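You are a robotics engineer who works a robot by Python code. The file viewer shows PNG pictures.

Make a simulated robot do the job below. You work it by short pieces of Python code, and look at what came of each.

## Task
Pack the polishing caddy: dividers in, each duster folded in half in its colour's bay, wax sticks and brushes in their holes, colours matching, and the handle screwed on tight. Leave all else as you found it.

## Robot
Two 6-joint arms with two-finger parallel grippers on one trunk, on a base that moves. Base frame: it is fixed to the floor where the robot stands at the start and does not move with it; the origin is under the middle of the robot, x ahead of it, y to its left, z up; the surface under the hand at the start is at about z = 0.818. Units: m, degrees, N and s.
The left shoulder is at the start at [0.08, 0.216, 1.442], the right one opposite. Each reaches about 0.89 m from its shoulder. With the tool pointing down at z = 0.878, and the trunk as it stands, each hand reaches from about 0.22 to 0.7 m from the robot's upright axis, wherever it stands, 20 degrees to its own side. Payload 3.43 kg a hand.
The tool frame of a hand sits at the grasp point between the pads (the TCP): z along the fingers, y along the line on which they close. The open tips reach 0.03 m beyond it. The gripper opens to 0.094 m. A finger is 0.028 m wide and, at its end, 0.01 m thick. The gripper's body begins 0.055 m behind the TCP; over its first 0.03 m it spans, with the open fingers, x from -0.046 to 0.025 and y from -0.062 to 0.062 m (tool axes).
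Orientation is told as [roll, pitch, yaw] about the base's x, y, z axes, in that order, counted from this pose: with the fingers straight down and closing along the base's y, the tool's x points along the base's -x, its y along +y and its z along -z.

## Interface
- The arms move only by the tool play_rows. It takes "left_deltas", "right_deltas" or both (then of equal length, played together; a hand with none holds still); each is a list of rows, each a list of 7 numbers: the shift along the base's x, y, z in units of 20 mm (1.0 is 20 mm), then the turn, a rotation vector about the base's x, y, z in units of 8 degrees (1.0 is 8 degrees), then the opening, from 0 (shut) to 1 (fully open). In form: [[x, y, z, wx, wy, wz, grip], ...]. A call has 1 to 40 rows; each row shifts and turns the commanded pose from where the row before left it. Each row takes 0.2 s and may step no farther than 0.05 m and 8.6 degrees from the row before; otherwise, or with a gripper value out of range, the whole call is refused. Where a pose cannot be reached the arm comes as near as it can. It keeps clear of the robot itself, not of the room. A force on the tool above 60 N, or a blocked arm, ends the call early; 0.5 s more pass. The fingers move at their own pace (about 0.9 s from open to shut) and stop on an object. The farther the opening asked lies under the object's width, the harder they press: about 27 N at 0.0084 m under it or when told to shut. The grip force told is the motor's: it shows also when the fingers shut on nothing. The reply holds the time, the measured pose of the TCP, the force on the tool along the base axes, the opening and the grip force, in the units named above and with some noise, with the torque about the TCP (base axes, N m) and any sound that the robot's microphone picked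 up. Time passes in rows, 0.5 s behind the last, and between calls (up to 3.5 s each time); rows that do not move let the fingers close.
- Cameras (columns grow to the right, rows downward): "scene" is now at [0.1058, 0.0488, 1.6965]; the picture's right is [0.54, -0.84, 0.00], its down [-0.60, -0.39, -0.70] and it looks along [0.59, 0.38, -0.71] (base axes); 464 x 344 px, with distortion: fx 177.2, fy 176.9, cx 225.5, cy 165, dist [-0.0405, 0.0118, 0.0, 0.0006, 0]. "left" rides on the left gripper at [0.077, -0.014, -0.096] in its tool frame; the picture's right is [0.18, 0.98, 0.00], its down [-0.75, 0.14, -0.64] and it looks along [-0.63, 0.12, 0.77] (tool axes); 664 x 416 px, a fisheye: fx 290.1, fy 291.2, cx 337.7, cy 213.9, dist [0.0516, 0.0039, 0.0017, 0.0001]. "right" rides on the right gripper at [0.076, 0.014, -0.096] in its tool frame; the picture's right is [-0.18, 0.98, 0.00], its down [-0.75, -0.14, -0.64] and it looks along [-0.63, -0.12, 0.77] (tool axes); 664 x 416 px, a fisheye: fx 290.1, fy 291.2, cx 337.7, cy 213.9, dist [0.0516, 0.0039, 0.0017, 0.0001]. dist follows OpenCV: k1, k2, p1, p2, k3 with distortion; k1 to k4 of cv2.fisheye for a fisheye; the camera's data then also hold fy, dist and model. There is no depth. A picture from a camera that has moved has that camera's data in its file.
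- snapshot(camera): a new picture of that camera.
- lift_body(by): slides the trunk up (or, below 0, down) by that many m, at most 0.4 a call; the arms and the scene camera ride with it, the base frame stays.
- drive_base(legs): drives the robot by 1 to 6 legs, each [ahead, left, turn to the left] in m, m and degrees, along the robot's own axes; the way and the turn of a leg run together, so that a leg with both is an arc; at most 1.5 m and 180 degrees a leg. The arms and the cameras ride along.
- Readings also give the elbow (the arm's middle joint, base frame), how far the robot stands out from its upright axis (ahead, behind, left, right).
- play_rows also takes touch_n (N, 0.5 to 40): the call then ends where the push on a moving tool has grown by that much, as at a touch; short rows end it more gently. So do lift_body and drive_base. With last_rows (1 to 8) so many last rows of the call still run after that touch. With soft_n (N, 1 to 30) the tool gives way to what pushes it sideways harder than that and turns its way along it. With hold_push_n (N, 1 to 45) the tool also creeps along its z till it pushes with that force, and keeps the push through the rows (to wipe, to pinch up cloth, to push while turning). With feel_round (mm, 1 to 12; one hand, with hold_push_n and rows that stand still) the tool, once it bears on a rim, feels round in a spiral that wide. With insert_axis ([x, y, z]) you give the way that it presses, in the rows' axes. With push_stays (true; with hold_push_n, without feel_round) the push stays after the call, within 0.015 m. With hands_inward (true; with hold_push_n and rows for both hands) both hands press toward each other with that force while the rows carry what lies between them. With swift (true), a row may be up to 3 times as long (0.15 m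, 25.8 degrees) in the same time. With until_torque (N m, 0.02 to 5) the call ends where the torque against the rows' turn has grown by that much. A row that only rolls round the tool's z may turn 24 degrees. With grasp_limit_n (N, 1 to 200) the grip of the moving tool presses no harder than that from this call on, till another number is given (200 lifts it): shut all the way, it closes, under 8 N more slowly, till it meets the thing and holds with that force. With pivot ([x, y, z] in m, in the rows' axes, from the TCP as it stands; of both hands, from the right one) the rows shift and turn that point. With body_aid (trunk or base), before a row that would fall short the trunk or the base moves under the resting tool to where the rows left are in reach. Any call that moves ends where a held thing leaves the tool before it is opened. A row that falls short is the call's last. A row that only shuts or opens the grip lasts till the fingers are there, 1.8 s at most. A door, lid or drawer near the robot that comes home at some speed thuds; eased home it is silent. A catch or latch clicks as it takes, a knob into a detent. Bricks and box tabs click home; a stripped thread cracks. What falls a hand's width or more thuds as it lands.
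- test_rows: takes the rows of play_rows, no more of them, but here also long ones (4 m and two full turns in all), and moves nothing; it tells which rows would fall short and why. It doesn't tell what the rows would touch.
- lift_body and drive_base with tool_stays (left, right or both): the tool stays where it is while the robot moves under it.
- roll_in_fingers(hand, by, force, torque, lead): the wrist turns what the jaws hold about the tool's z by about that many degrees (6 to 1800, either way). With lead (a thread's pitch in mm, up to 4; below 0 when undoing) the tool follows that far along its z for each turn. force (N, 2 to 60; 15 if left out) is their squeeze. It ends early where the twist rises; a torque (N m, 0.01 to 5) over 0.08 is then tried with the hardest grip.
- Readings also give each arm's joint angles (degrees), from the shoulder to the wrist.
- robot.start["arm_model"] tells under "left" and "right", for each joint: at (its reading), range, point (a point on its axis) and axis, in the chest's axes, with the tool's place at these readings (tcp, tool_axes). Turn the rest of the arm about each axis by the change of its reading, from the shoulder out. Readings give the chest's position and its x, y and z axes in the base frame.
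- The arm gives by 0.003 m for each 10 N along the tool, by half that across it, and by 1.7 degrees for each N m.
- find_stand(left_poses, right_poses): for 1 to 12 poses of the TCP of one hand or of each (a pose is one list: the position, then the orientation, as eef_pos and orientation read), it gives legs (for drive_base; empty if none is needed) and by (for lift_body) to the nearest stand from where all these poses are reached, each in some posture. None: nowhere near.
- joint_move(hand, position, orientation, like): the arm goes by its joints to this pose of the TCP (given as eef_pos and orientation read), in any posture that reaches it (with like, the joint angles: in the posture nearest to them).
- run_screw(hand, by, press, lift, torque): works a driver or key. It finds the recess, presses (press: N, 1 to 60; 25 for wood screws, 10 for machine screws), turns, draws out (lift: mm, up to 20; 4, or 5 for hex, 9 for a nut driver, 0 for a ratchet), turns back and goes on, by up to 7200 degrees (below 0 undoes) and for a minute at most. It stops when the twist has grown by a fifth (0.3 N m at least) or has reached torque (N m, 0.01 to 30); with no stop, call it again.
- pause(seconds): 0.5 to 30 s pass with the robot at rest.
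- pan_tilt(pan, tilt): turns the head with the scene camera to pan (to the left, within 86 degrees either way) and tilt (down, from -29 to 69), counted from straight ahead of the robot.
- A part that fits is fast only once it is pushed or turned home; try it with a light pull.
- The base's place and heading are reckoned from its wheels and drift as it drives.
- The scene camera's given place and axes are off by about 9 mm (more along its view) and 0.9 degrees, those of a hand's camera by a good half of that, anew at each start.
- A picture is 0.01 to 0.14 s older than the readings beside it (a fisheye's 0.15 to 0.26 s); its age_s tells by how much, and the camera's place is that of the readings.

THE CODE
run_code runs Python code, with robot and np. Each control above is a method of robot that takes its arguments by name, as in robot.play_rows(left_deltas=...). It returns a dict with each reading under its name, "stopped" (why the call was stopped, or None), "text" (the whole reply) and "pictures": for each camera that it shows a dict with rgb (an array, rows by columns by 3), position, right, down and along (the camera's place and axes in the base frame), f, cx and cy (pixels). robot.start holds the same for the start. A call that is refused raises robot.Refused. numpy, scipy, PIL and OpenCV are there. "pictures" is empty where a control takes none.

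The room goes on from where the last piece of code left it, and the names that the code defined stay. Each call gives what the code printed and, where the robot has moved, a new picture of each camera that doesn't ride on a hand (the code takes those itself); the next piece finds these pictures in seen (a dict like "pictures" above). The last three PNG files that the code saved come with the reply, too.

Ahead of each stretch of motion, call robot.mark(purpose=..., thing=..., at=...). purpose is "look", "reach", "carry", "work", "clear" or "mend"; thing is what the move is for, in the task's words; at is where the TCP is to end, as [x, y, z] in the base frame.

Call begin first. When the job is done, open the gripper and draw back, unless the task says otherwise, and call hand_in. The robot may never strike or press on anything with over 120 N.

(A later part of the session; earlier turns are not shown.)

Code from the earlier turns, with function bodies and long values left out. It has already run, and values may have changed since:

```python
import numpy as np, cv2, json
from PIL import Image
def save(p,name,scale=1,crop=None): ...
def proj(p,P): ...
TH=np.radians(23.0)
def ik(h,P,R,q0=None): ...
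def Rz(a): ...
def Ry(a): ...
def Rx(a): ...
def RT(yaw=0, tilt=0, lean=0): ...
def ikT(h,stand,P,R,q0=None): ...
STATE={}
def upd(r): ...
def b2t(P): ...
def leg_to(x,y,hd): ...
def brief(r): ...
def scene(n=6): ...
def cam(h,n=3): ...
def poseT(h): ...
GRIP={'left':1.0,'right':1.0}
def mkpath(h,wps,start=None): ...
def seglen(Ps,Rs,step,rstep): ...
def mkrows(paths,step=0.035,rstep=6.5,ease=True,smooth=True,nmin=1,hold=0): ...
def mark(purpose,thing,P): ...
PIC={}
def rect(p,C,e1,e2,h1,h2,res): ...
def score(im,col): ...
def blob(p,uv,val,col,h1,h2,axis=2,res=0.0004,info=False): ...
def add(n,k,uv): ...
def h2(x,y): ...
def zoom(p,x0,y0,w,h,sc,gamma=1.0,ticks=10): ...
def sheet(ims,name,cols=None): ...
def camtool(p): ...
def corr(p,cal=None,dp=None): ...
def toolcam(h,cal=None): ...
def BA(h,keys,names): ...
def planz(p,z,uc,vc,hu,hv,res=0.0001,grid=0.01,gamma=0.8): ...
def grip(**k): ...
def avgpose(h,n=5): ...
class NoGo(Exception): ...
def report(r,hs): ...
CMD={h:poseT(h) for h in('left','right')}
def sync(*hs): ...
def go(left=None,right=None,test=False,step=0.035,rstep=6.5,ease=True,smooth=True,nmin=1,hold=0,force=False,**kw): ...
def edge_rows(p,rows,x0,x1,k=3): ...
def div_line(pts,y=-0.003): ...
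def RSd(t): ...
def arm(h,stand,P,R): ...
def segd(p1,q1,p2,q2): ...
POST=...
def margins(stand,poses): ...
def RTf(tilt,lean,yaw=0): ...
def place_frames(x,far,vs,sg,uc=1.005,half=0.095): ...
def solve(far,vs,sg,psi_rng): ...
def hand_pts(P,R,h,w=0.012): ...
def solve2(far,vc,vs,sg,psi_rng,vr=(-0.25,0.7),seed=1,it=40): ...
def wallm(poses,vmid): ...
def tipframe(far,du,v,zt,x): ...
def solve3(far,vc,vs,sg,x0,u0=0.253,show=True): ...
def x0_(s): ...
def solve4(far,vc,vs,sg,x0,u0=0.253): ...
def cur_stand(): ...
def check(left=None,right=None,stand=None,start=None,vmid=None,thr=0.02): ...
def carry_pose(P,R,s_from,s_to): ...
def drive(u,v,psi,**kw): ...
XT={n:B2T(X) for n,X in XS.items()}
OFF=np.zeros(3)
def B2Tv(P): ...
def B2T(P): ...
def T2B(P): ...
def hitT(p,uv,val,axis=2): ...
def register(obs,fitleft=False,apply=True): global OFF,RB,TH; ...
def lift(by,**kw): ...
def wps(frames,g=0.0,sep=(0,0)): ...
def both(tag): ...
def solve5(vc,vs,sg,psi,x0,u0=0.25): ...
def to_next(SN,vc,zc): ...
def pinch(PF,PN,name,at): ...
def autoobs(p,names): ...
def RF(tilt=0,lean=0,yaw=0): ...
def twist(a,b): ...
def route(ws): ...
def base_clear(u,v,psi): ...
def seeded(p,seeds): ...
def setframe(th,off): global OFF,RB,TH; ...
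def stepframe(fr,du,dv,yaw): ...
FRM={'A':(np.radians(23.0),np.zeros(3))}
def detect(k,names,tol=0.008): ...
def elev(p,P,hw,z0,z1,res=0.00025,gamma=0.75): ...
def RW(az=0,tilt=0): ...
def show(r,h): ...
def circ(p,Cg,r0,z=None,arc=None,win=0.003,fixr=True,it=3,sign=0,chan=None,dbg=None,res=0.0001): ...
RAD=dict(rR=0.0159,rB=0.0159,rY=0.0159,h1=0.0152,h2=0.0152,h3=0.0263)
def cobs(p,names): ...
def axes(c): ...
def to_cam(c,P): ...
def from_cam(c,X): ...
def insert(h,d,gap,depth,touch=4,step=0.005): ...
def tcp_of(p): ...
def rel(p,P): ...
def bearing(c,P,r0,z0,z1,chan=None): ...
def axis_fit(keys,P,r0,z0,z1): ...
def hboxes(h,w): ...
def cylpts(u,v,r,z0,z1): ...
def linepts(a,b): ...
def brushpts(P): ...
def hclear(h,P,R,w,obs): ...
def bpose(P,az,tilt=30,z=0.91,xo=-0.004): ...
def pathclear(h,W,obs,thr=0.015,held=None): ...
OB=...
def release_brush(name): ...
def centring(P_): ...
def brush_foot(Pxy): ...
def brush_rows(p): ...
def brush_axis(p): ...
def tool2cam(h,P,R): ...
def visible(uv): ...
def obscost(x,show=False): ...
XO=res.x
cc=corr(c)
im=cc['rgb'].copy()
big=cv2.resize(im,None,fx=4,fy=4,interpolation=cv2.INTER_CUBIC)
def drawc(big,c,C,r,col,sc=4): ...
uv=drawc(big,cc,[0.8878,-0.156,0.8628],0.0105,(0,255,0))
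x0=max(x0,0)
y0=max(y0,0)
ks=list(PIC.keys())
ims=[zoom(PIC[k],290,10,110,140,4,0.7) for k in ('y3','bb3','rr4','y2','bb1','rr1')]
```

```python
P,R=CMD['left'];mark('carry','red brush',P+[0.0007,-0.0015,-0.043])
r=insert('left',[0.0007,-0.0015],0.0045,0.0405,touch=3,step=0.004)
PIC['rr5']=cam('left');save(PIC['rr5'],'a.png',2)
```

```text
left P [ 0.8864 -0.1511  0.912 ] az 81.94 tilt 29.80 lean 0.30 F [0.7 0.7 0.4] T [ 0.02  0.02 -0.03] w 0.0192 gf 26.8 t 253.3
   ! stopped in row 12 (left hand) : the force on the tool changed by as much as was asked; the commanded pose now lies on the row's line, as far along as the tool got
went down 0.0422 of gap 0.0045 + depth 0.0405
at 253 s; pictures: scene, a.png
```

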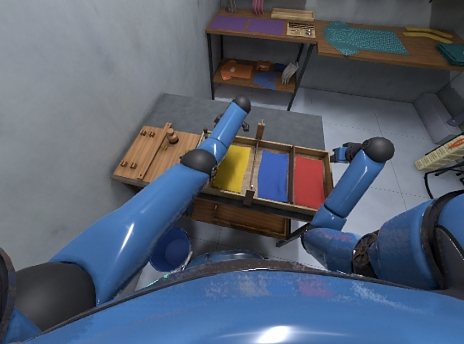

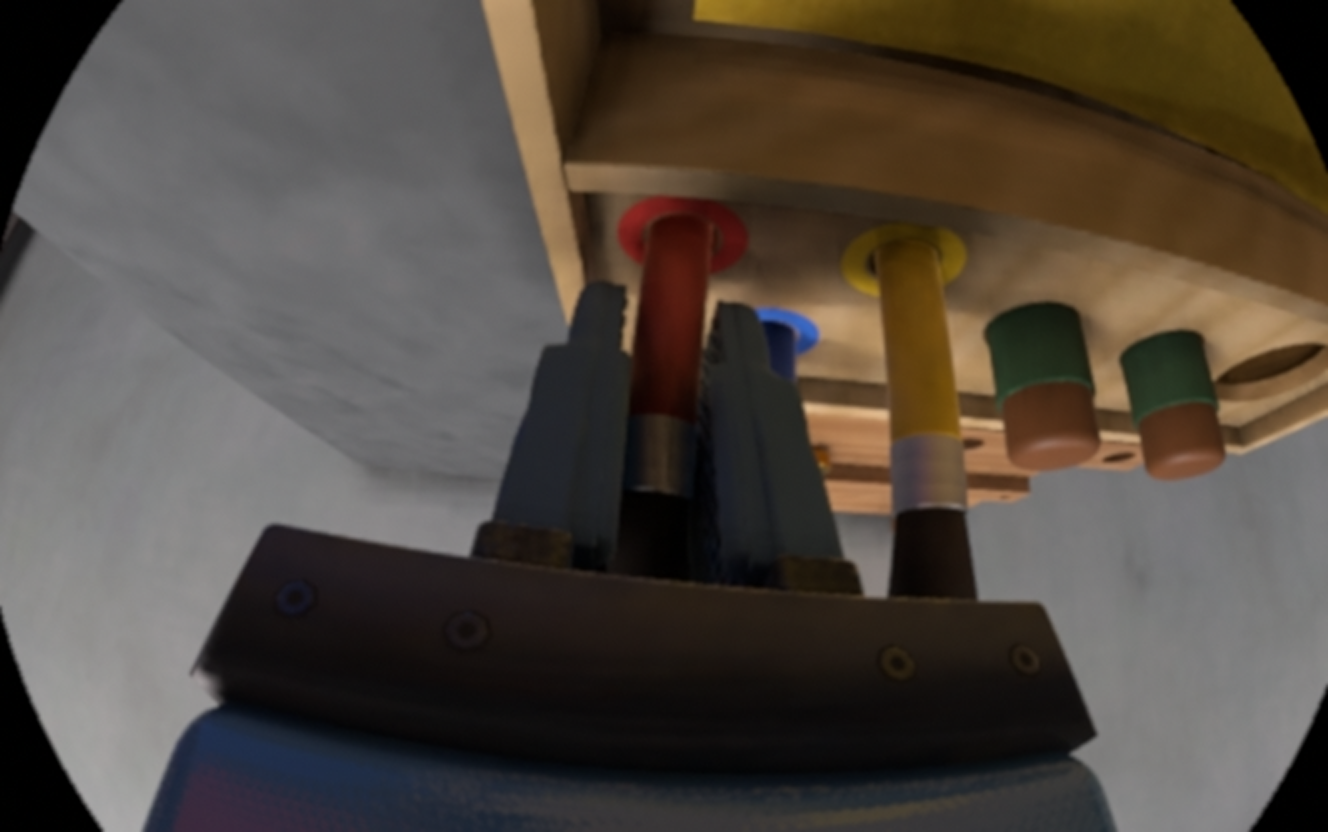

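```python
P,R=CMD['left']
KB=np.array([0.9186,-0.379,0.895]);RB=RW(15,28)
PG=KB-0.021*RB[:,2]
print(PG,arm('left',cur_stand(),PG,RB)['D'],arm('left',cur_stand(),PG,RB)['j6'])
H3=np.array([1.1163,-0.175,0.895])-0.021*RB[:,2]
for dz in(0,0.05,0.08): a=arm('left',cur_stand(),H3+[0,0,dz],RB);print(dz,a['D'],a['j6'],a['j4'])
OB['R']=brushpts(XT['rR']+[0.001,-0.002,0])
g0=GRIP['left'];GRIP['left']=0.32
P1=P-0.062*R[:,2]
W=[(P1,R,0.32),(P1+[0.012,-0.015,0.045],RW(72,30),0.34),(np.array([0.935,-0.26,1.012]),RW(40,29),0.5),(PG-0.05*RB[:,2],RB,0.6)]
pathclear('left',W,OB,thr=0.02);check(W);go(W,test=True)
GRIP['left']=g0
```

```text
[ 0.9281 -0.3764  0.9135] 2.963422833093453 151.5854752087301
0 3.0054504555202053 156.44813186965536 12.53
0.05 3.0544742907779745 156.27666441146107 12.53
0.08 3.0839036373540933 156.17630658649946 12.53
   clear {'rim': (0.0069, 0), 'Y': (0.0119, 0), 'B': (0.0102, 0), 'R': (0.0018, 2)}
   margins {'lreach': (-2.401, 11), 'lj6': (-0.159, 7), 'laz': (-0.299, 39), 'lelb': (-2.392, 7), 'ltorso': (-0.099, 4), 'rreach': (-2.379, 0), 'rj6': (-0.173, 39), 'raz': (-0.218, 0), 'relb': (-2.395, 39)}
14 rows: left hand would fall short: row 2, 3, 4, 5, 7, 9 (row 2: the arm is stretched; short by 0.029 m and 0.0 degrees; the last pose is in reach with the trunk moved by -0.05 m; with body_aid the robot looks for a place from which the rows are in reach)
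at 253 s; pictures: scene
```

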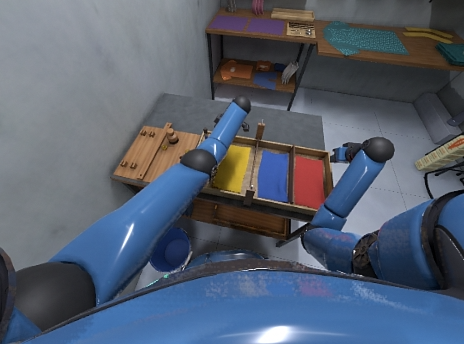

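```python
print(cur_stand(),CMD['left'],poseT('left'))
print({k:v for k,v in STATE.items() if k not in('pictures','text')})
```

```text
(np.float64(0.7348991649494659), np.float64(-0.2533840021331781), np.float64(-161.80934843640372), np.float64(-1.851261368383891)) (array([ 0.8864, -0.1511,  0.912 ]), array([[ 0.1239,  0.9901, -0.0658],
       [ 0.8589, -0.1402, -0.4926],
       [-0.497 ,  0.0045, -0.8678]])) (array([ 0.3656,  0.0336, -1.2265]), array([[ 0.24  ,  0.8808,  0.4082],
       [-0.8677,  0.0061,  0.497 ],
       [ 0.4352, -0.4735,  0.7658]]))
{'stopped': "stopped in row 12 (left hand): the force on the tool changed by as much as was asked; the commanded pose now lies on the row's line, as far along as the tool got", 'clock': 253.3, 'left_eef_pos': [0.875, 0.201, 0.912], 'left_orientation': [0.3, -29.8, -75.5], 'left_ft_force': [0.4, 0.9, 0.4], 'left_wrist_torque': [0.01, 0.03, -0.03], 'left_width': 0.0192, 'left_gripper_force': 26.8, 'left_joint angles': [-29.7, 57.8, 0.0, 32.3, -29.8, -92.1, 92.9], 'left_elbow': [1.1597, 0.363, 1.1284], 'right_eef_pos': [0.7447, 0.7019, 0.9559], 'right_orientation': [0.2, -27.6, -152.4], 'right_ft_force': [0.5, 0.2, 0.3], 'right_wrist_torque': [-0.02, 0.03, -0.02], 'right_width': 0.0057, 'right_gripper_force': 0.1, 'right_joint angles': [40.0, 12.7, 0.0, 121.1, 12.9, -108.4, -20.0], 'right_elbow': [1.0843, 0.7485, 0.947], 'trunk travel left (down, up)': [-0.621, 0.219], 'robot x, y, heading': [1.4018, 0.6378, -139.1], 'stands out': [0.724, 0.409, 0.35, 0.521], 'chest position': [1.399, 0.6385, 1.2903], 'chest axes': [[-0.7566, -0.6539, -0.0005], [0.6539, -0.7566, 0.0002], [-0.0005, -0.0002, 1.0]], 'head pan, tilt': [-5.0, 57.9], 'arm_model': {'left': {'at': [29.92, 5.47, 0.0, 109.53, 0.03, -114.95, -29.86], 'range': [[-107.0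, 107.0], [-66.0, 124.0], [0.0, 0.0], [2.0, 147.0], [-164.0, 164.0], [-115.0, 115.0], [-172.0, 172.0]], 'point': [[0.0797, 0.2155, 0.1021], [0.0797, 0.2155, 0.0002], [0.0887, 0.2207, -0.108], [0.1417, 0.2511, -0.357], [0.235, 0.3049, -0.3476], [0.4046, 0.4025, -0.2563], [0.4047, 0.4025, -0.3263]], 'axis': [[-0.0002, -0.0001, 1.0], [0.4988, -0.8667, 0.0], [0.0, 0.0, 0.0], [0.4988, -0.8667, 0.0], [-0.7854, -0.452, -0.4228], [0.4986, -0.8668, 0.0005], [-0.0012, -0.0001, 1.0]], 'slides': [False, False, False, False, False, False, False], 'tcp': [0.4049, 0.4025, -0.4613], 'tool_axes': [[-1.0, -0.0009, -0.0012], [-0.0009, 1.0, 0.0001], [0.0012, 0.0001, -1.0]]}, 'right': {'at': [-27.76, 26.23, 0.0, 79.14, 0.0, -105.37, 27.76], 'range': [[-107.0, 107.0], [-66.0, 124.0], [0.0, 0.0], [2.0, 147.0], [-164.0, 164.0], [-115.0, 115.0], [-172.0, 172.0]], 'point': [[0.0797, -0.2158, 0.1021], [0.0797, -0.2158, 0.0002], [0.1222, -0.1934, -0.0973], [0.2509, -0.1257, -0.3085], [0.3463, -0.0754, -0.3172], [0.5305, 0.0215, -0.26], [0.5305, 0.0215, -0.33]], 'axis': [[0.0002, 0.0001, -1.0], [0.4658, -0.8849, 0.0], [0.0, 0.0, 0.0], [0.4658, -0.8849, 0.0], [0.8532, 0.4491, 0.2652], [0.4658, -0.8849, 0.0001], [0.0003, 0.0001, -1.0]], 'slides': [False, False, False, False, False, False, False], 'tcp': [0.5306, 0.0215, -0.465], 'tool_axes': [[-1.0, 0.0, -0.0003], [0.0, 1.0, 0.0001], [0.0003, 0.0001, -1.0]]}}, "right joints allow a turn about the tool's z of": [190.0, -150.0], 'right hand out of reach, approached as far as the arm can': 'row 9 (row 9: joint 5 at its end (1 is at the shoulder); short by 0.038 m and 0.0 degrees)', 'left_mean force': [0.22, 0.16, -0.59], 'right_mean force': [0.08, 0.05, 0.04], 'stopped in row 11 (right hand)': "the force on the tool changed by as much as was asked; the commanded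 pose now lies on the row's line, as far along as the tool got", 'stopped in row 8 (right hand)': "the force on the tool changed by as much as was asked; the commanded pose now lies on the row's line, as far along as the tool got", "left joints allow a turn about the tool's z of": [260.0, -80.0], 'stops so far': 1, 'stopped in leg 3': "the robot was blocked (the scanner: something stands in the base's way); the commanded pose is now the measured one", 'stopped in row 10 (left hand)': "the force on the tool changed by as much as was asked; the commanded pose now lies on the row's line, as far along as the tool got", 'stopped in row 12 (left hand)': "the force on the tool changed by as much as was asked; the commanded pose now lies on the row's line, as far along as the tool got"}
at 253 s; pictures: none, as the robot has not moved
```

```python
RB=Rz(np.degrees(TH));print(RB,TH,OFF,FRM['F2'])
print(cur_stand(),poseT('left')[0],CMD['left'][0])
import types
used=set()
def names(co):
    s=set(co.co_names)
    for k_ in co.co_consts:
        if isinstance(k_,types.CodeType): s|=names(k_)
    return s
G_=globals()
for n_,o_ in list(G_.items()):
    if isinstance(o_,types.FunctionType) and o_.__globals__ is G_:
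        used|={x for x in names(o_.__code__) if x in G_ and not isinstance(G_[x],(types.FunctionType,types.ModuleType,type))}
print(sorted(used))
P,R=CMD['left']
Rbig=RW(15,28);PG=KB-0.021*Rbig[:,2]
print(PG,arm('left',cur_stand(),PG,Rbig)['D'],arm('left',cur_stand(),PG,Rbig)['j6'])
PH3=np.array([1.1163,-0.175,0.895])-0.021*Rbig[:,2]
for dz in(0,0.05,0.08): a_=arm('left',cur_stand(),PH3+[0,0,dz],Rbig);print(dz,a_['D'],a_['j6'],a_['j4'])
GRIP['left']=0.32
P1=P-0.062*R[:,2]
W=[(P1,R,0.32),(P1+[0.012,-0.015,0.045],RW(72,30),0.34),(np.array([0.935,-0.26,1.012]),RW(40,29),0.5),(PG-0.05*Rbig[:,2],Rbig,0.6)]
pathclear('left',W,OB,thr=0.02);check(W);go(W,test=True)
GRIP['left']=0.0
```

```text
[[ 0.9225 -0.3861  0.    ]
 [ 0.3861  0.9225  0.    ]
 [ 0.      0.      1.    ]] 0.39635290119787103 [-0.0016 -0.0013  0.    ] (np.float64(0.39635290119787103), array([-0.0016, -0.0013,  0.    ]))
(np.float64(1.5386319908467803), np.float64(0.0501790264695489), np.float64(-161.80934843640372), np.float64(1.2903)) [ 0.8864 -0.1511  0.912 ] [ 0.8864 -0.1511  0.912 ]
['AM', 'ARC', 'AREA', 'CAL', 'CMD', 'FG', 'FING', 'FOOT', 'GOOD', 'GRIP', 'HP', 'NOM', 'OBS', 'OFF', 'PIC', 'POST', 'PTS', 'R0T', 'R1', 'RAD', 'RB', 'REF', 'SCR', 'STATE', 'STD', 'T', 'TH', 'UF', 'UN', 'V', 'WALLS', 'XT', 'keys', 'robot', 'sF', 'tc']
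[ 0.9281 -0.3764  0.9135] 0.5719503373008004 84.45710390147696
0 0.3692357867213997 101.40540200357758 127.5356518784175
0.05 0.34533995105458437 111.23612187876239 132.27077664824097
0.08 0.33378803326894424 117.22831244598723 134.52099164029258
   clear {'rim': (0.0069, 0), 'Y': (0.0119, 0), 'B': (0.0102, 0), 'R': (0.0018, 2)}
   margins {'lreach': (0.004, 0), 'lj6': (0.019, 11), 'rj6': (0.018, 0)}
14 rows: every row is in reach
at 253 s; pictures: scene
```

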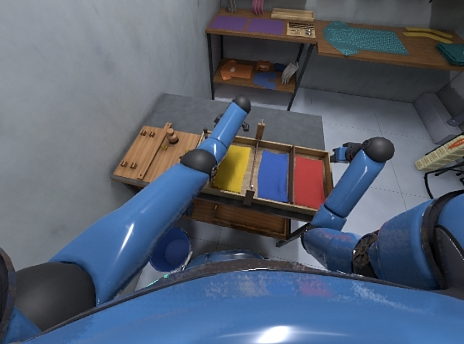

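```python
P,R=release_brush('red brush');GRIP['left']=0.32
mark('reach','big round brush',PG)
r=go(W,hold=1)
PIC['g1']=cam('left');save(PIC['g1'],'a.png',2)
```

```text
left P [ 0.9527 -0.3703  0.9596] az 14.59 tilt 28.10 lean -0.00 F [0.3 0.5 0.2] T [-0.   -0.01 -0.02] w 0.0554 gf 0.0 t 257.7
at 258 s; pictures: scene, a.png
```

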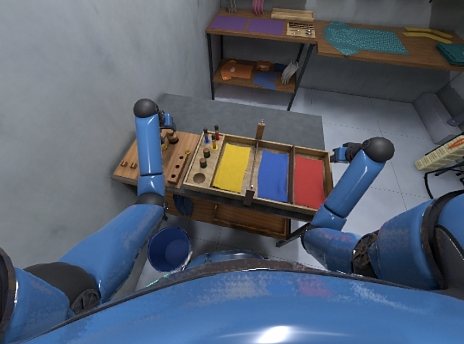

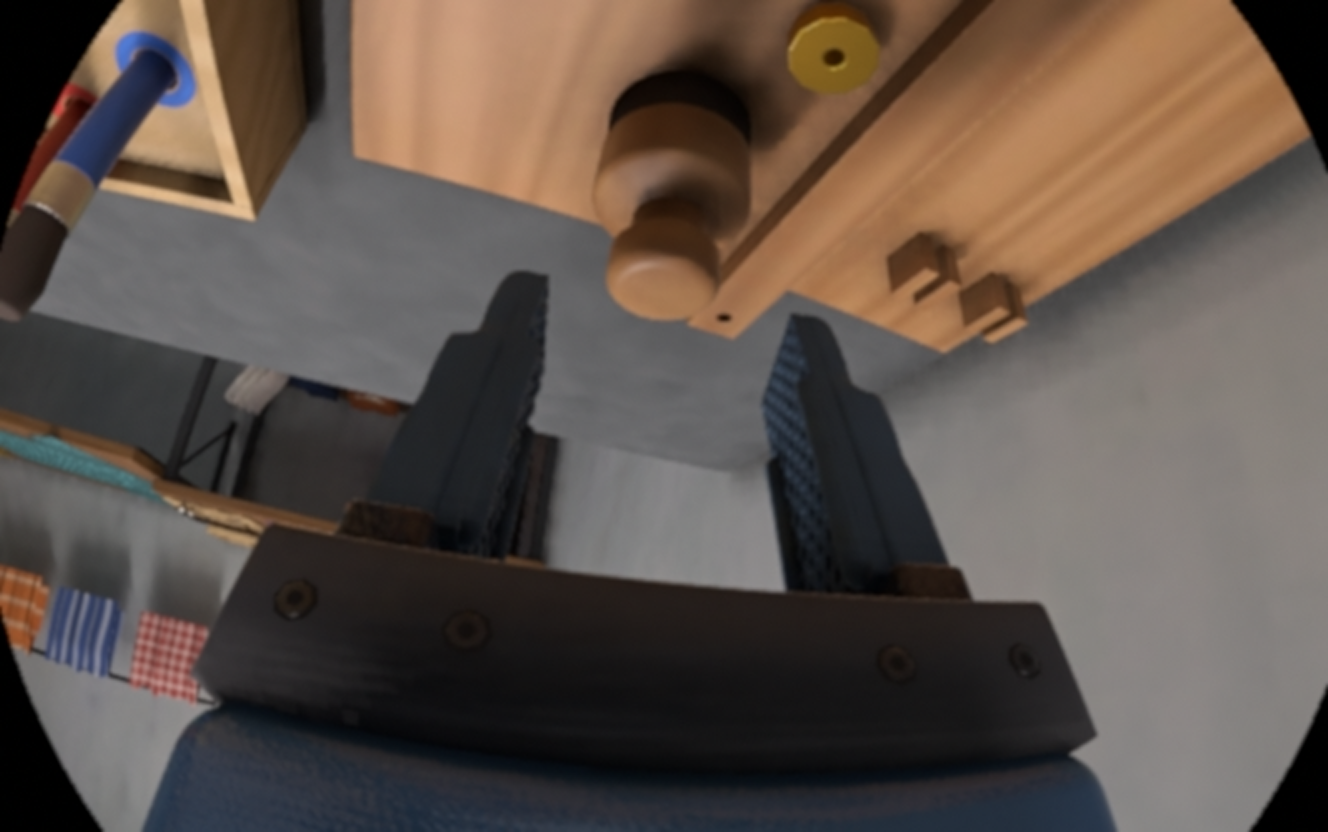

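```python
cg=corr(PIC['g1']);dbg=[]
print('cam',B2T(cg['position']),tcp_of(cg))
print('foot',circ(cg,[0.9186,-0.379,0.826],0.024,arc=(-60,60),fixr=False,dbg=dbg))
print('knob',circ(cg,[0.9186,-0.379,0.895],0.0165,arc=(90,270),fixr=False,dbg=dbg))
print('body',bearing(cg,[0.9186,-0.379],0.025,0.848,0.862))
print('nut2',circ(cg,[0.977,-0.403,0.839],0.013,arc=(70,290),fixr=False,dbg=dbg))
print('nut2 hole',circ(cg,[0.977,-0.403,0.839],0.003,win=0.002,fixr=False,dbg=dbg))
print('hh1',hitT(cg,h2(723,317),0.841))
sheet(dbg+[elev(cg,[0.9186,-0.379,0],0.04,0.81,0.925,res=0.0003)],'a.png',3)
```

```text
cam [ 1.0538 -0.3333  1.0031] [ 0.9477 -0.3757  0.9569]
foot (array([ 0.9171, -0.3809,  0.826 ]), 0.0261, 24, 31)
knob (array([ 0.9191, -0.381 ,  0.895 ]), 0.01829, 19, 46)
body (array([ 0.9189, -0.3799,  0.    ]), array([-0.3202,  0.9473,  0.    ]), np.float64(0.053099999999999675))
nut2 (array([ 0.9769, -0.4061,  0.839 ]), 0.0141, 55, 56)
nut2 hole (array([ 0.9769, -0.4062,  0.839 ]), 0.00309, 72, 72)
hh1 [[ 0.8297 -0.4454  0.841 ]]
at 258 s; pictures: a.png
```

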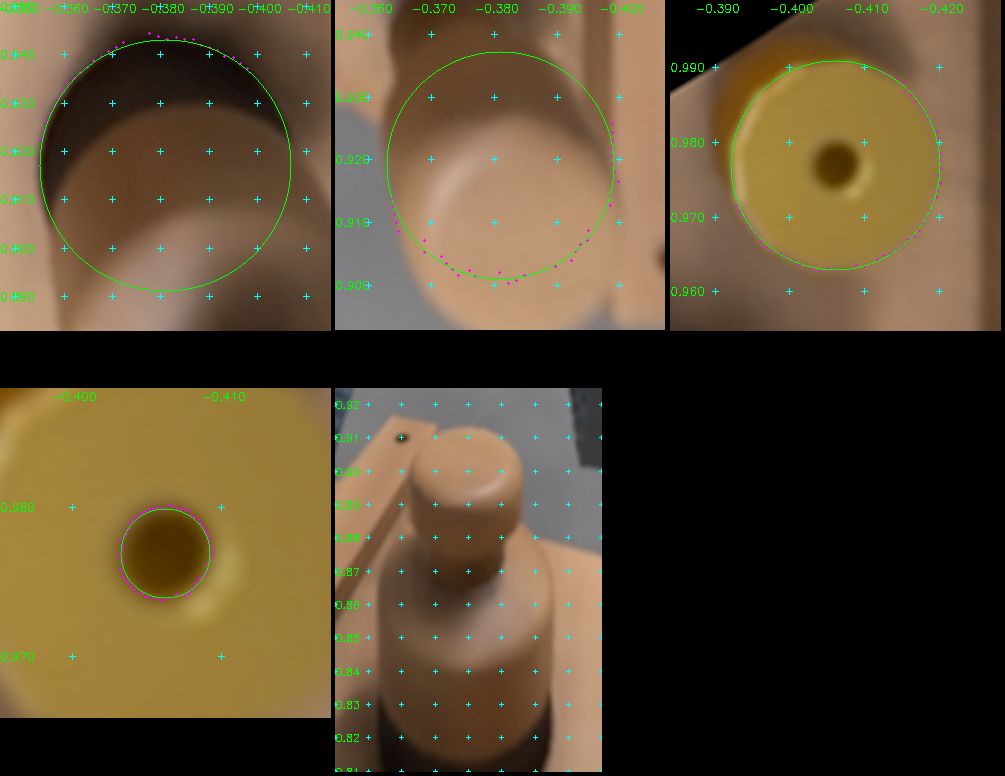

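```python
XT['nut2']=np.array([0.9769,-0.4061,0.839])
KB=np.array([0.9188,-0.3803,0.8945]);PG=rel(PIC['g1'],KB-0.0215*Rbig[:,2]);print(PG,tcp_of(PIC['g1']),CMD['left'][0])
r=go([(PG,Rbig,0.52)],step=0.018)
r=grip(left=0.0,grasp_limit_n=25);show(r,'left')
PIC['g2']=cam('left');save(PIC['g2'],'a.png',2)
```

```text
[ 0.9267 -0.3772  0.912 ] [ 0.9534 -0.3709  0.9599] [ 0.9515 -0.3703  0.9585]
left P [ 0.9278 -0.3772  0.9133] az 15.24 tilt 28.00 lean 0.10 F [0.3 0.9 0.1] T [-0.    0.02 -0.06] w 0.0485 gf 0.0 t 259.1
left P [ 0.9279 -0.3773  0.9138] az 15.24 tilt 28.00 lean 0.10 F [-0.3  0.   1. ] T [ 0.01 -0.    0.01] w 0.0324 gf 26.8 t 260.3
at 260 s; pictures: scene, a.png
```

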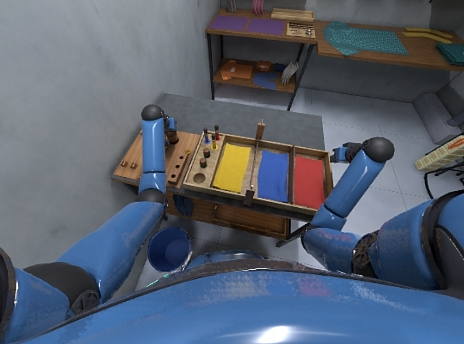

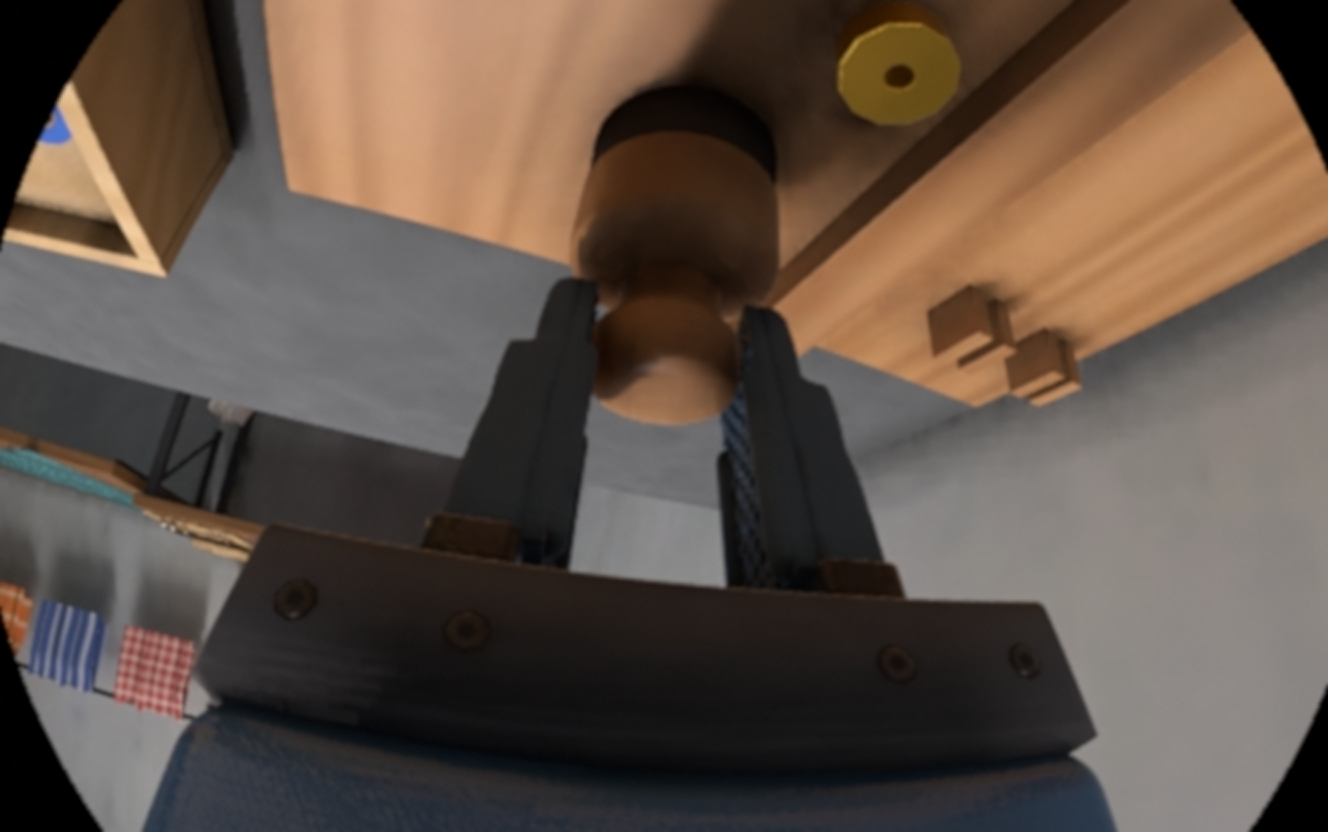

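```python
cg=corr(PIC['g2']);dbg=[]
print('foot',circ(cg,[0.9186,-0.380,0.826],0.0245,arc=(-60,60),fixr=False,dbg=dbg))
print('foot',circ(cg,[0.9186,-0.380,0.826],0.0245,arc=(-60,60),fixr=True,dbg=dbg))
print('body',bearing(cg,[0.9186,-0.380],0.025,0.848,0.862))
print('nut2',circ(cg,[0.977,-0.406,0.839],0.014,arc=(70,290),fixr=False,dbg=dbg))
print('nut2 hole',circ(cg,[0.977,-0.406,0.839],0.003,win=0.002,fixr=False,dbg=dbg))
sheet(dbg+[elev(cg,[0.9186,-0.380,0],0.04,0.81,0.925,res=0.0003)],'a.png',3)
P,R=CMD['left'];Pt=tcp_of(PIC['g2']);print(P,Pt)
footT=(np.array([0.9188,-0.3803,0.826])-Pt)@R;print(footT)
R3=RW(0,28);obs={k_:v_ for k_,v_ in OB.items() if k_!='big'}
def atfoot(F,R): return np.array(F)-R@footT
W=[(P+[0,0,0.02],R),(atfoot([0.97,-0.36,0.878],RW(12,28)),RW(12,28)),(atfoot([1.095,-0.265,0.884],RW(3,28)),RW(3,28)),(atfoot([1.1163,-0.19,0.882],R3),R3),(atfoot([1.1163,-0.175,0.870],R3),R3)]
pathclear('left',W,obs,thr=0.02,held=(footT,0.033,0.025));check(W);go(W,test=True)
```

```text
foot (array([ 0.9169, -0.3807,  0.826 ]), 0.02632, 29, 31)
foot (array([ 0.9189, -0.3799,  0.826 ]), 0.0245, 22, 31)
body (array([ 0.9185, -0.3796,  0.    ]), array([-0.3592,  0.9333,  0.    ]), np.float64(0.053599999999999676))
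nut2 (array([ 0.9768, -0.4064,  0.839 ]), 0.0141, 56, 56)
nut2 hole (array([ 0.977 , -0.4063,  0.839 ]), 0.00319, 72, 72)
[ 0.9271 -0.3772  0.9125] [ 0.9268 -0.3772  0.9132]
[0.0334 0.0009 0.081 ]
   clear {'held-rim': (0.0106, 40)}
   margins {'lj6': (0.007, 36), 'rj6': (0.018, 0)}
11 rows: every row is in reach
at 260 s; pictures: scene, a.png
```

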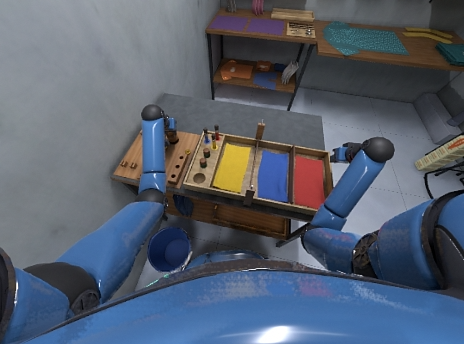

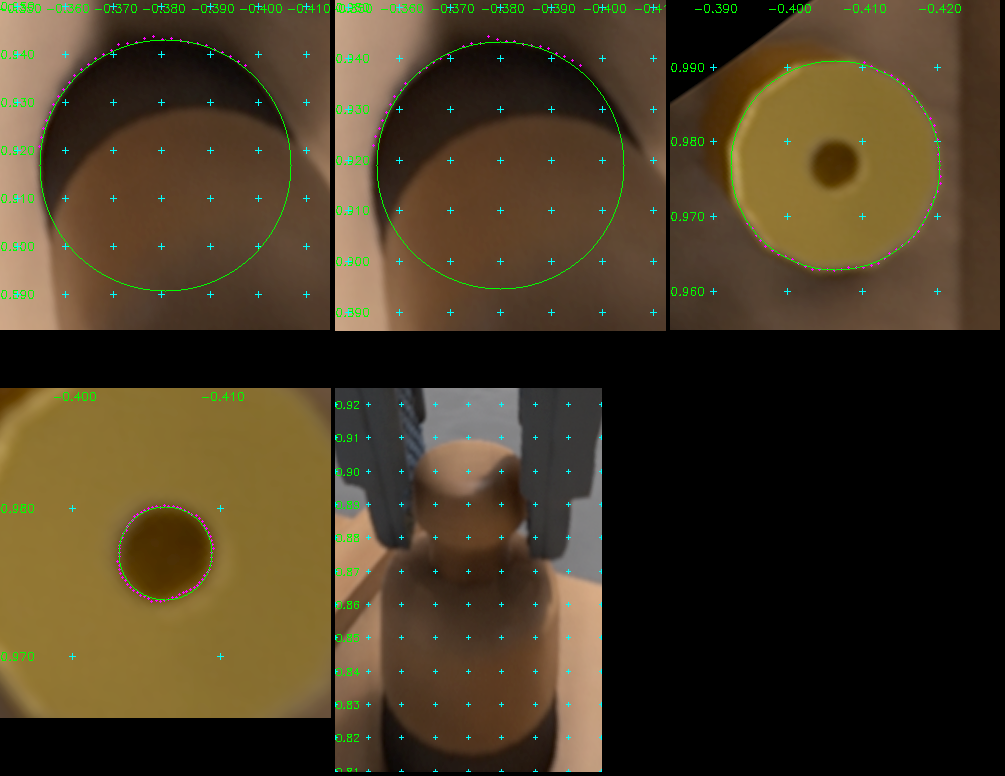

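```python
mark('carry','big round brush',atfoot([1.1163,-0.175,0.826],R3))
r=go(W,step=0.028,hold=2)
PIC['g3']=cam('left');save(PIC['g3'],'a.png',2)
```

```text
left P [ 1.1256 -0.1749  0.9572] az -0.21 tilt 27.90 lean -0.00 F [ 0.2 -0.2 -0.7] T [ 0.02 -0.03  0.  ] w 0.0324 gf 27.0 t 263.7
at 264 s; pictures: scene, a.png
```

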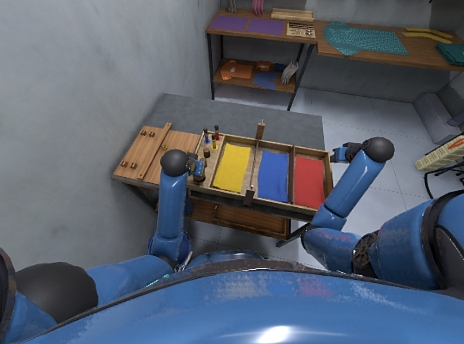

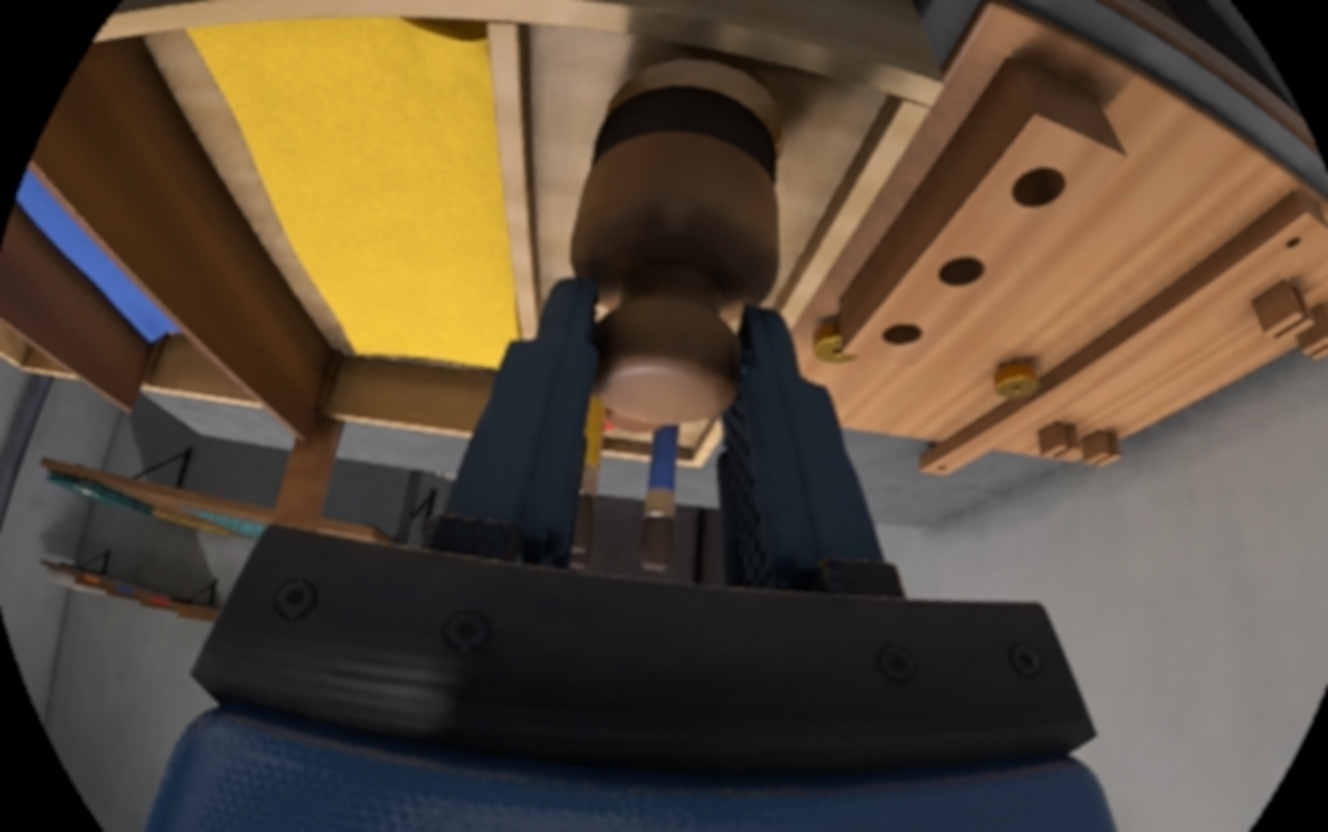

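```python
cg=corr(PIC['g3']);dbg=[]
Pt=tcp_of(PIC['g3']);R=CMD['left'][1];ft=Pt+R@footT;print('pred foot',ft)
for fx in (True,False):
    print('hole',circ(cg,[1.1163,-0.175,0.8625],0.0265,arc=(-62,62),fixr=fx,win=0.002,dbg=dbg))
    print('foot',circ(cg,ft,0.0245,arc=(-60,60),fixr=fx,win=0.002,dbg=dbg))
print('body',bearing(cg,ft,0.025,ft[2]+0.022,ft[2]+0.036))
sheet(dbg+[zoom(cg,285,15,110,90,4,0.6)],'a.png',3)
```

```text
pred foot [ 1.1161 -0.1736  0.8703]
hole (array([ 1.1172, -0.1747,  0.8625]), 0.0265, 29, 32)
foot (array([ 1.1158, -0.173 ,  0.8703]), 0.0245, 25, 31)
hole (array([ 1.1175, -0.1746,  0.8625]), 0.0263, 29, 32)
foot (array([ 1.1135, -0.1732,  0.8703]), 0.02658, 29, 31)
body (array([ 1.116 , -0.1728,  0.    ]), array([-0.1015,  0.9948,  0.    ]), np.float64(0.05339999999999967))
at 264 s; pictures: a.png
```

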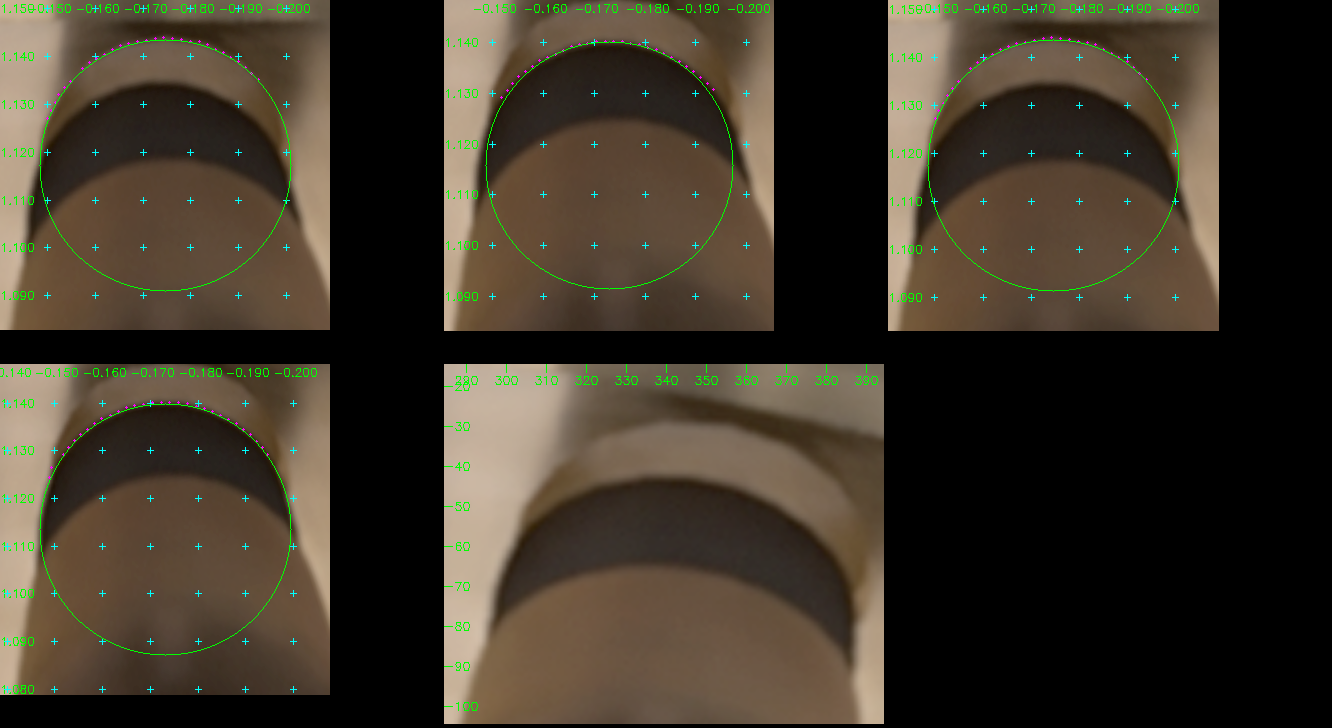

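```python
r=insert('left',[0.0013,-0.0017],0.0078,0.0395,touch=3,step=0.004)
PIC['g4']=cam('left');save(PIC['g4'],'a.png',2)
```

```text
left P [ 1.1262 -0.1757  0.9138] az -0.16 tilt 27.90 lean 0.10 F [-0.1  0.3  0.7] T [ 0.05  0.07 -0.02] w 0.0324 gf 26.9 t 266.8
   ! stopped in row 12 (left hand) : the force on the tool changed by as much as was asked; the commanded pose now lies on the row's line, as far along as the tool got
went down 0.0434 of gap 0.0078 + depth 0.0395
at 267 s; pictures: scene, a.png
```

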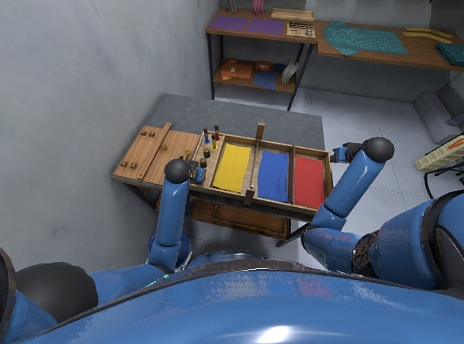

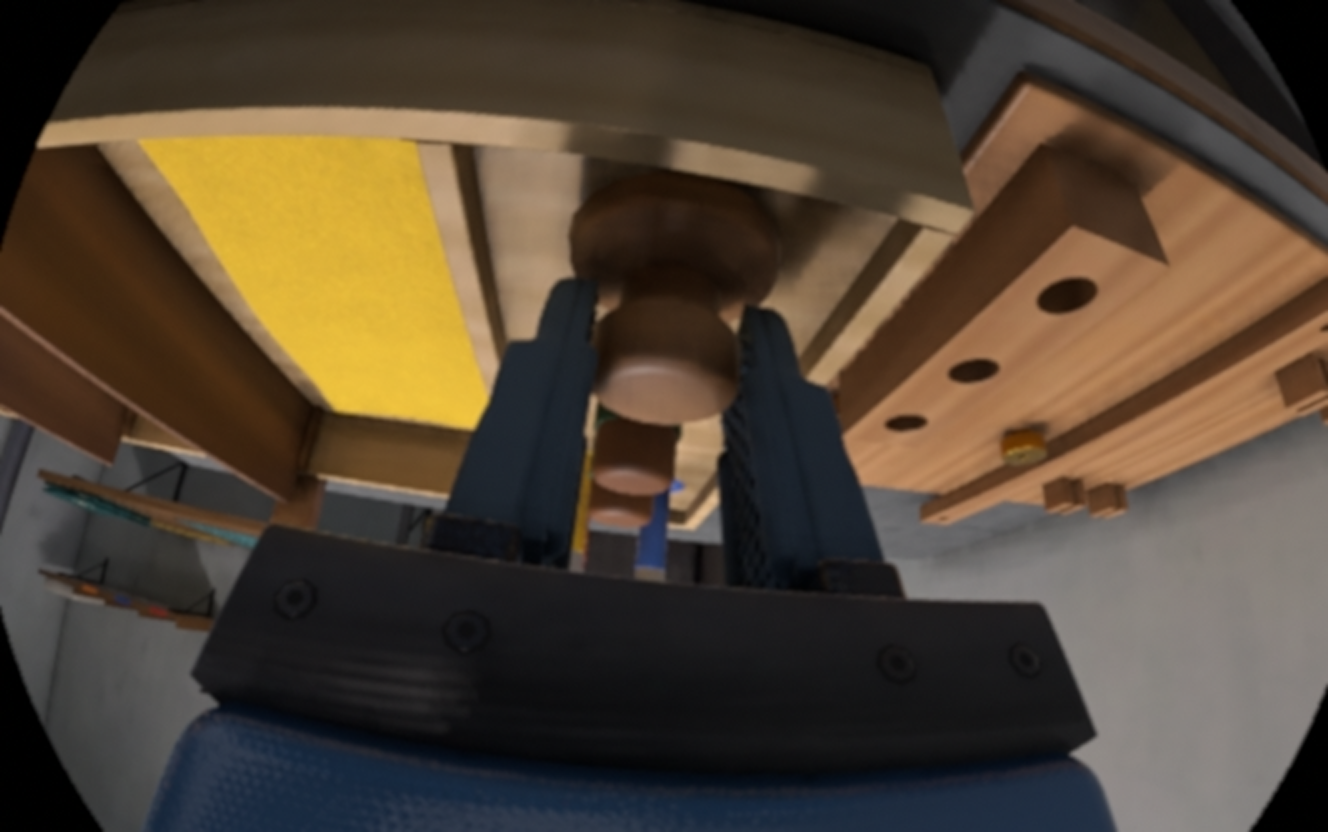

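```python
print(XO,POST)
st=list(cur_stand())
def at(z): return (st[0],st[1],st[2],z)
Rv=RW(0,0)
for z in (1.2,1.215,1.23,1.245,1.29):
    aL=arm('left',at(z),[1.008,-0.444,0.859],Rv);aR=arm('right',at(z),[0.979,-0.280,0.859],Rv)
    print(z,'L D %.3f j6 %.1f'%(aL['D'],aL['j6']),'R D %.4f j6 %.1f'%(aR['D'],aR['j6']),aR['E'].round(3),{k_:round(v_,3) for k_,v_ in margins(at(z),{'left':(np.array([1.008,-0.444,0.859]),Rv),'right':(np.array([0.979,-0.280,0.859]),Rv)}).items() if v_<0.05})
print(aL['S'],aR['S'])
print(robot.find_stand(right_poses=[list(map(float,np.r_[T2B([0.979,-0.280,0.859]),[0,0,-157.3]]))])['text'])
```

```text
[  0.9663   0.1294   1.168   88.8567  29.7893 -36.2391   4.5351] [(array([0.847, 0.044, 0.82 ]), array([0.847, 0.044, 0.955]), 0.014), (array([0.847, 0.044, 0.95 ]), array([0.847, 0.044, 0.99 ]), 0.003), (array([1.168, 0.045, 0.82 ]), array([1.168, 0.045, 0.955]), 0.014), (array([1.168, 0.045, 0.95 ]), array([1.168, 0.045, 0.99 ]), 0.003)]
1.2 L D 0.601 j6 114.1 R D 0.6728 j6 95.9 [ 1.181 -0.033  1.068] {'lj6': np.float64(-0.004), 'ltorso': np.float64(0.038), 'rreach': np.float64(0.005), 'rtorso': np.float64(0.033)}
1.215 L D 0.605 j6 112.0 R D 0.6760 j6 92.9 [ 1.181 -0.033  1.085] {'lj6': np.float64(0.004), 'ltorso': np.float64(0.038), 'rreach': np.float64(0.002), 'rtorso': np.float64(0.033)}
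1.23 L D 0.609 j6 109.9 R D 0.6795 j6 89.3 [ 1.18  -0.035  1.105] {'lj6': np.float64(0.013), 'ltorso': np.float64(0.038), 'rreach': np.float64(-0.002), 'rtorso': np.float64(0.033)}
1.245 L D 0.613 j6 107.7 R D 0.6834 j6 83.2 [ 1.176 -0.039  1.138] {'lj6': np.float64(0.021), 'ltorso': np.float64(0.038), 'rreach': np.float64(-0.005), 'rtorso': np.float64(0.033)}
1.29 L D 0.628 j6 100.5 R D 0.6966 j6 77.7 [ 1.178 -0.036  1.172] {'lj6': np.float64(0.05), 'ltorso': np.float64(0.038), 'rreach': np.float64(-0.019), 'rtorso': np.float64(0.033)}
[ 1.5308 -0.1795  1.29  ] [1.3961 0.2301 1.29  ]
legs: [[0.0, -0.075, 0.0], [0.0, 0.0, 60.0]]
by: 0.0
at 267 s; pictures: scene
```

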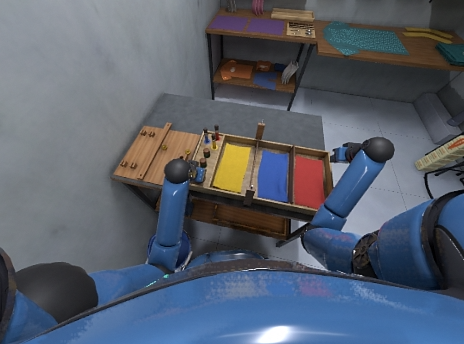

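```python
OB['big']=np.r_[cylpts(1.1168,-0.175,0.026,0.86,0.872),cylpts(1.1168,-0.175,0.0165,0.88,0.903)]
P,R=CMD['left'];g0=GRIP['left'];GRIP['left']=0.52
for drop in (0.075,0.09,0.11):
  for azr in (0,25):
    Rn=RW(azr,0)
    WL=[(P-0.04*R[:,2],R,0.52),(np.array([1.09,-0.30,0.965]),RW(0,18),0.5),(np.array([1.008,-0.444,0.859+drop]),Rv,0.42),(np.array([1.008,-0.444,0.859+drop]),Rv,0.42),(np.array([1.008,-0.444,0.859+drop]),Rv,0.42)]
    WR=[(np.array([0.90,0.30,1.03]),RW(5,20),0.1),(np.array([0.81,0.07,1.06]),RW(10,8),0.25),(np.array([0.87,-0.13,1.03]),Rn,0.4),(np.array([0.979,-0.280,1.0]),Rn,0.42),(np.array([0.979,-0.280,0.859+drop]),Rn,0.42)]
    print(drop,azr,end=' ');go(WL,WR,test=True)
check(WL,WR,thr=0.04)
GRIP['left']=g0
```

```text
0.075 0 25 rows: left hand would fall short: row 8, 9, 11, 12 (row 8: joint 5 at its end (1 is at the shoulder); short by 0.009 m and 1.0 degrees; another posture of the arm reaches the last pose; with body_aid the robot looks for a place from which the rows are in reach)
right hand would fall short: row 2, 3, 4, 5, 6, 7, 8, 9, 10, 11, 12, 13, 14, 15, 17, 20 (row 2: joint 5 at its end (1 is at the shoulder); short by 0.01 m and 1.0 degrees; another posture of the arm reaches the last pose; with body_aid the robot looks for a place from which the rows are in reach)
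0.075 25 25 rows: left hand would fall short: row 8, 9, 11, 12 (row 8: joint 5 at its end (1 is at the shoulder); short by 0.009 m and 1.0 degrees; another posture of the arm reaches the last pose; with body_aid the robot looks for a place from which the rows are in reach)
right hand would fall short: row 2, 3, 4, 5, 6, 7, 8, 9, 10, 11, 12, 14, 16, 19 (row 2: joint 5 at its end (1 is at the shoulder); short by 0.01 m and 1.0 degrees; another posture of the arm reaches the last pose; with body_aid the robot looks for a place from which the rows are in reach)
0.09 0 25 rows: left hand would fall short: row 9, 10, 12, 13 (row 9: joint 5 at its end (1 is at the shoulder); short by 0.024 m and 2.0 degrees; another posture of the arm reaches the last pose; with body_aid the robot looks for a place from which the rows are in reach)
right hand would fall short: row 2, 3, 4, 5, 6, 7, 8, 10, 11, 12, 13, 14, 15, 16, 17, 20 (row 2: joint 5 at its end (1 is at the shoulder); short by 0.008 m and 1.0 degrees; another posture of the arm reaches the last pose; with body_aid the robot looks for a place from which the rows are in reach)
0.09 25 25 rows: left hand would fall short: row 9, 10, 12, 13 (row 9: joint 5 at its end (1 is at the shoulder); short by 0.024 m and 2.0 degrees; another posture of the arm reaches the last pose; with body_aid the robot looks for a place from which the rows are in reach)
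right hand would fall short: row 2, 3, 4, 5, 6, 7, 8, 10, 11, 12, 14, 16, 18, 20 (row 2: joint 5 at its end (1 is at the shoulder); short by 0.008 m and 1.0 degrees; another posture of the arm reaches the last pose; with body_aid the robot looks for a place from which the rows are in reach)
0.11 0 24 rows: left hand would fall short: row 9, 10, 12, 13, 14, 15, 16, 17 (row 9: joint 5 at its end (1 is at the shoulder); short by 0.025 m and 2.0 degrees; the last pose is in reach with the trunk moved by 0.05 m; with body_aid the robot looks for a place from which the rows are in reach)
right hand would fall short: row 2, 3, 4, 5, 6, 7, 8, 9, 10, 11, 12, 13, 14, 16, 17, 19 (row 2: joint 5 at its end (1 is at the shoulder); short by 0.01 m and 1.0 degrees; another posture of the arm reaches the last pose; with body_aid the robot looks for a place from which the rows are in reach)
0.11 25 24 rows: left hand would fall short: row 9, 10, 12, 13, 14, 15, 16, 17 (row 9: joint 5 at its end (1 is at the shoulder); short by 0.025 m and 2.0 degrees; the last pose is in reach with the trunk moved by 0.05 m; with body_aid the robot looks for a place from which the rows are in reach)
right hand would fall short: row 2, 3, 4, 5, 6, 7, 8, 9, 10, 11, 12, 14, 16, 19 (row 2: joint 5 at its end (1 is at the shoulder); short by 0.01 m and 1.0 degrees; another posture of the arm reaches the last pose; with body_aid the robot looks for a place from which the rows are in reach)
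   margins {'lj6': (-0.028, 21), 'lj4': (0.02, 6), 'lelb': (0.028, 1), 'ltorso': (0.038, 39), 'rreach': (0.009, 39), 'rj6': (-0.045, 9), 'rtorso': (0.033, 39)}
at 267 s; pictures: scene
```

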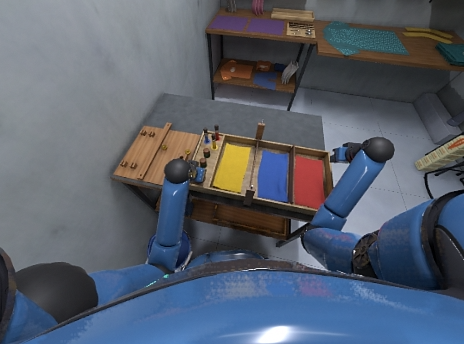

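```python
dbg=[]
for k_,Cs in (('g1',[[0.830,-0.4452]]),('g3',[[1.151,-0.444],[0.830,-0.445]]),('g4',[[1.151,-0.444]]),('y1',[[1.151,-0.444],[0.83,-0.445]]),('w5',[[1.151,-0.444],[0.83,-0.445]]),('w6',[[1.151,-0.444]])):
    cg=corr(PIC[k_])
    for C_ in Cs:
        q=proj(cg,T2B(np.array([C_+[0.841]])))[0]
        if 3<q[0]<660 and 3<q[1]<300:
            try: print(k_,q.round(0),circ(cg,C_+[0.841],0.0037,win=0.003,fixr=True,dbg=dbg))
            except Exception as e: print(k_,e)
sheet(dbg,'a.png',4)
sheet([planz(corr(PIC[k_]),0.841,1.0,-0.42,0.07,0.05,0.00025) for k_ in('g1','g3','w5')],'b.png',3)
```

```text
g1 [361. 158.] (array([ 0.8295, -0.4459,  0.841 ]), 0.00299, 56, 72)
g3 [647. 122.] (array([ 1.1518, -0.4412,  0.841 ]), 0.00337, 52, 72)
g3 [471. 234.] (array([ 0.831 , -0.4442,  0.841 ]), 0.0037, 36, 72)
y1 [570. 142.] (array([ 1.1513, -0.4432,  0.841 ]), 0.0037, 58, 72)
y1 [389. 247.] (array([ 0.8274, -0.4458,  0.841 ]), 0.0037, 20, 72)
w5 [409. 131.] (array([ 1.1516, -0.4442,  0.841 ]), 0.0037, 69, 72)
w6 [420. 162.] (array([ 1.1507, -0.445 ,  0.841 ]), 0.0037, 72, 72)
at 267 s; pictures: a.png, b.png
```

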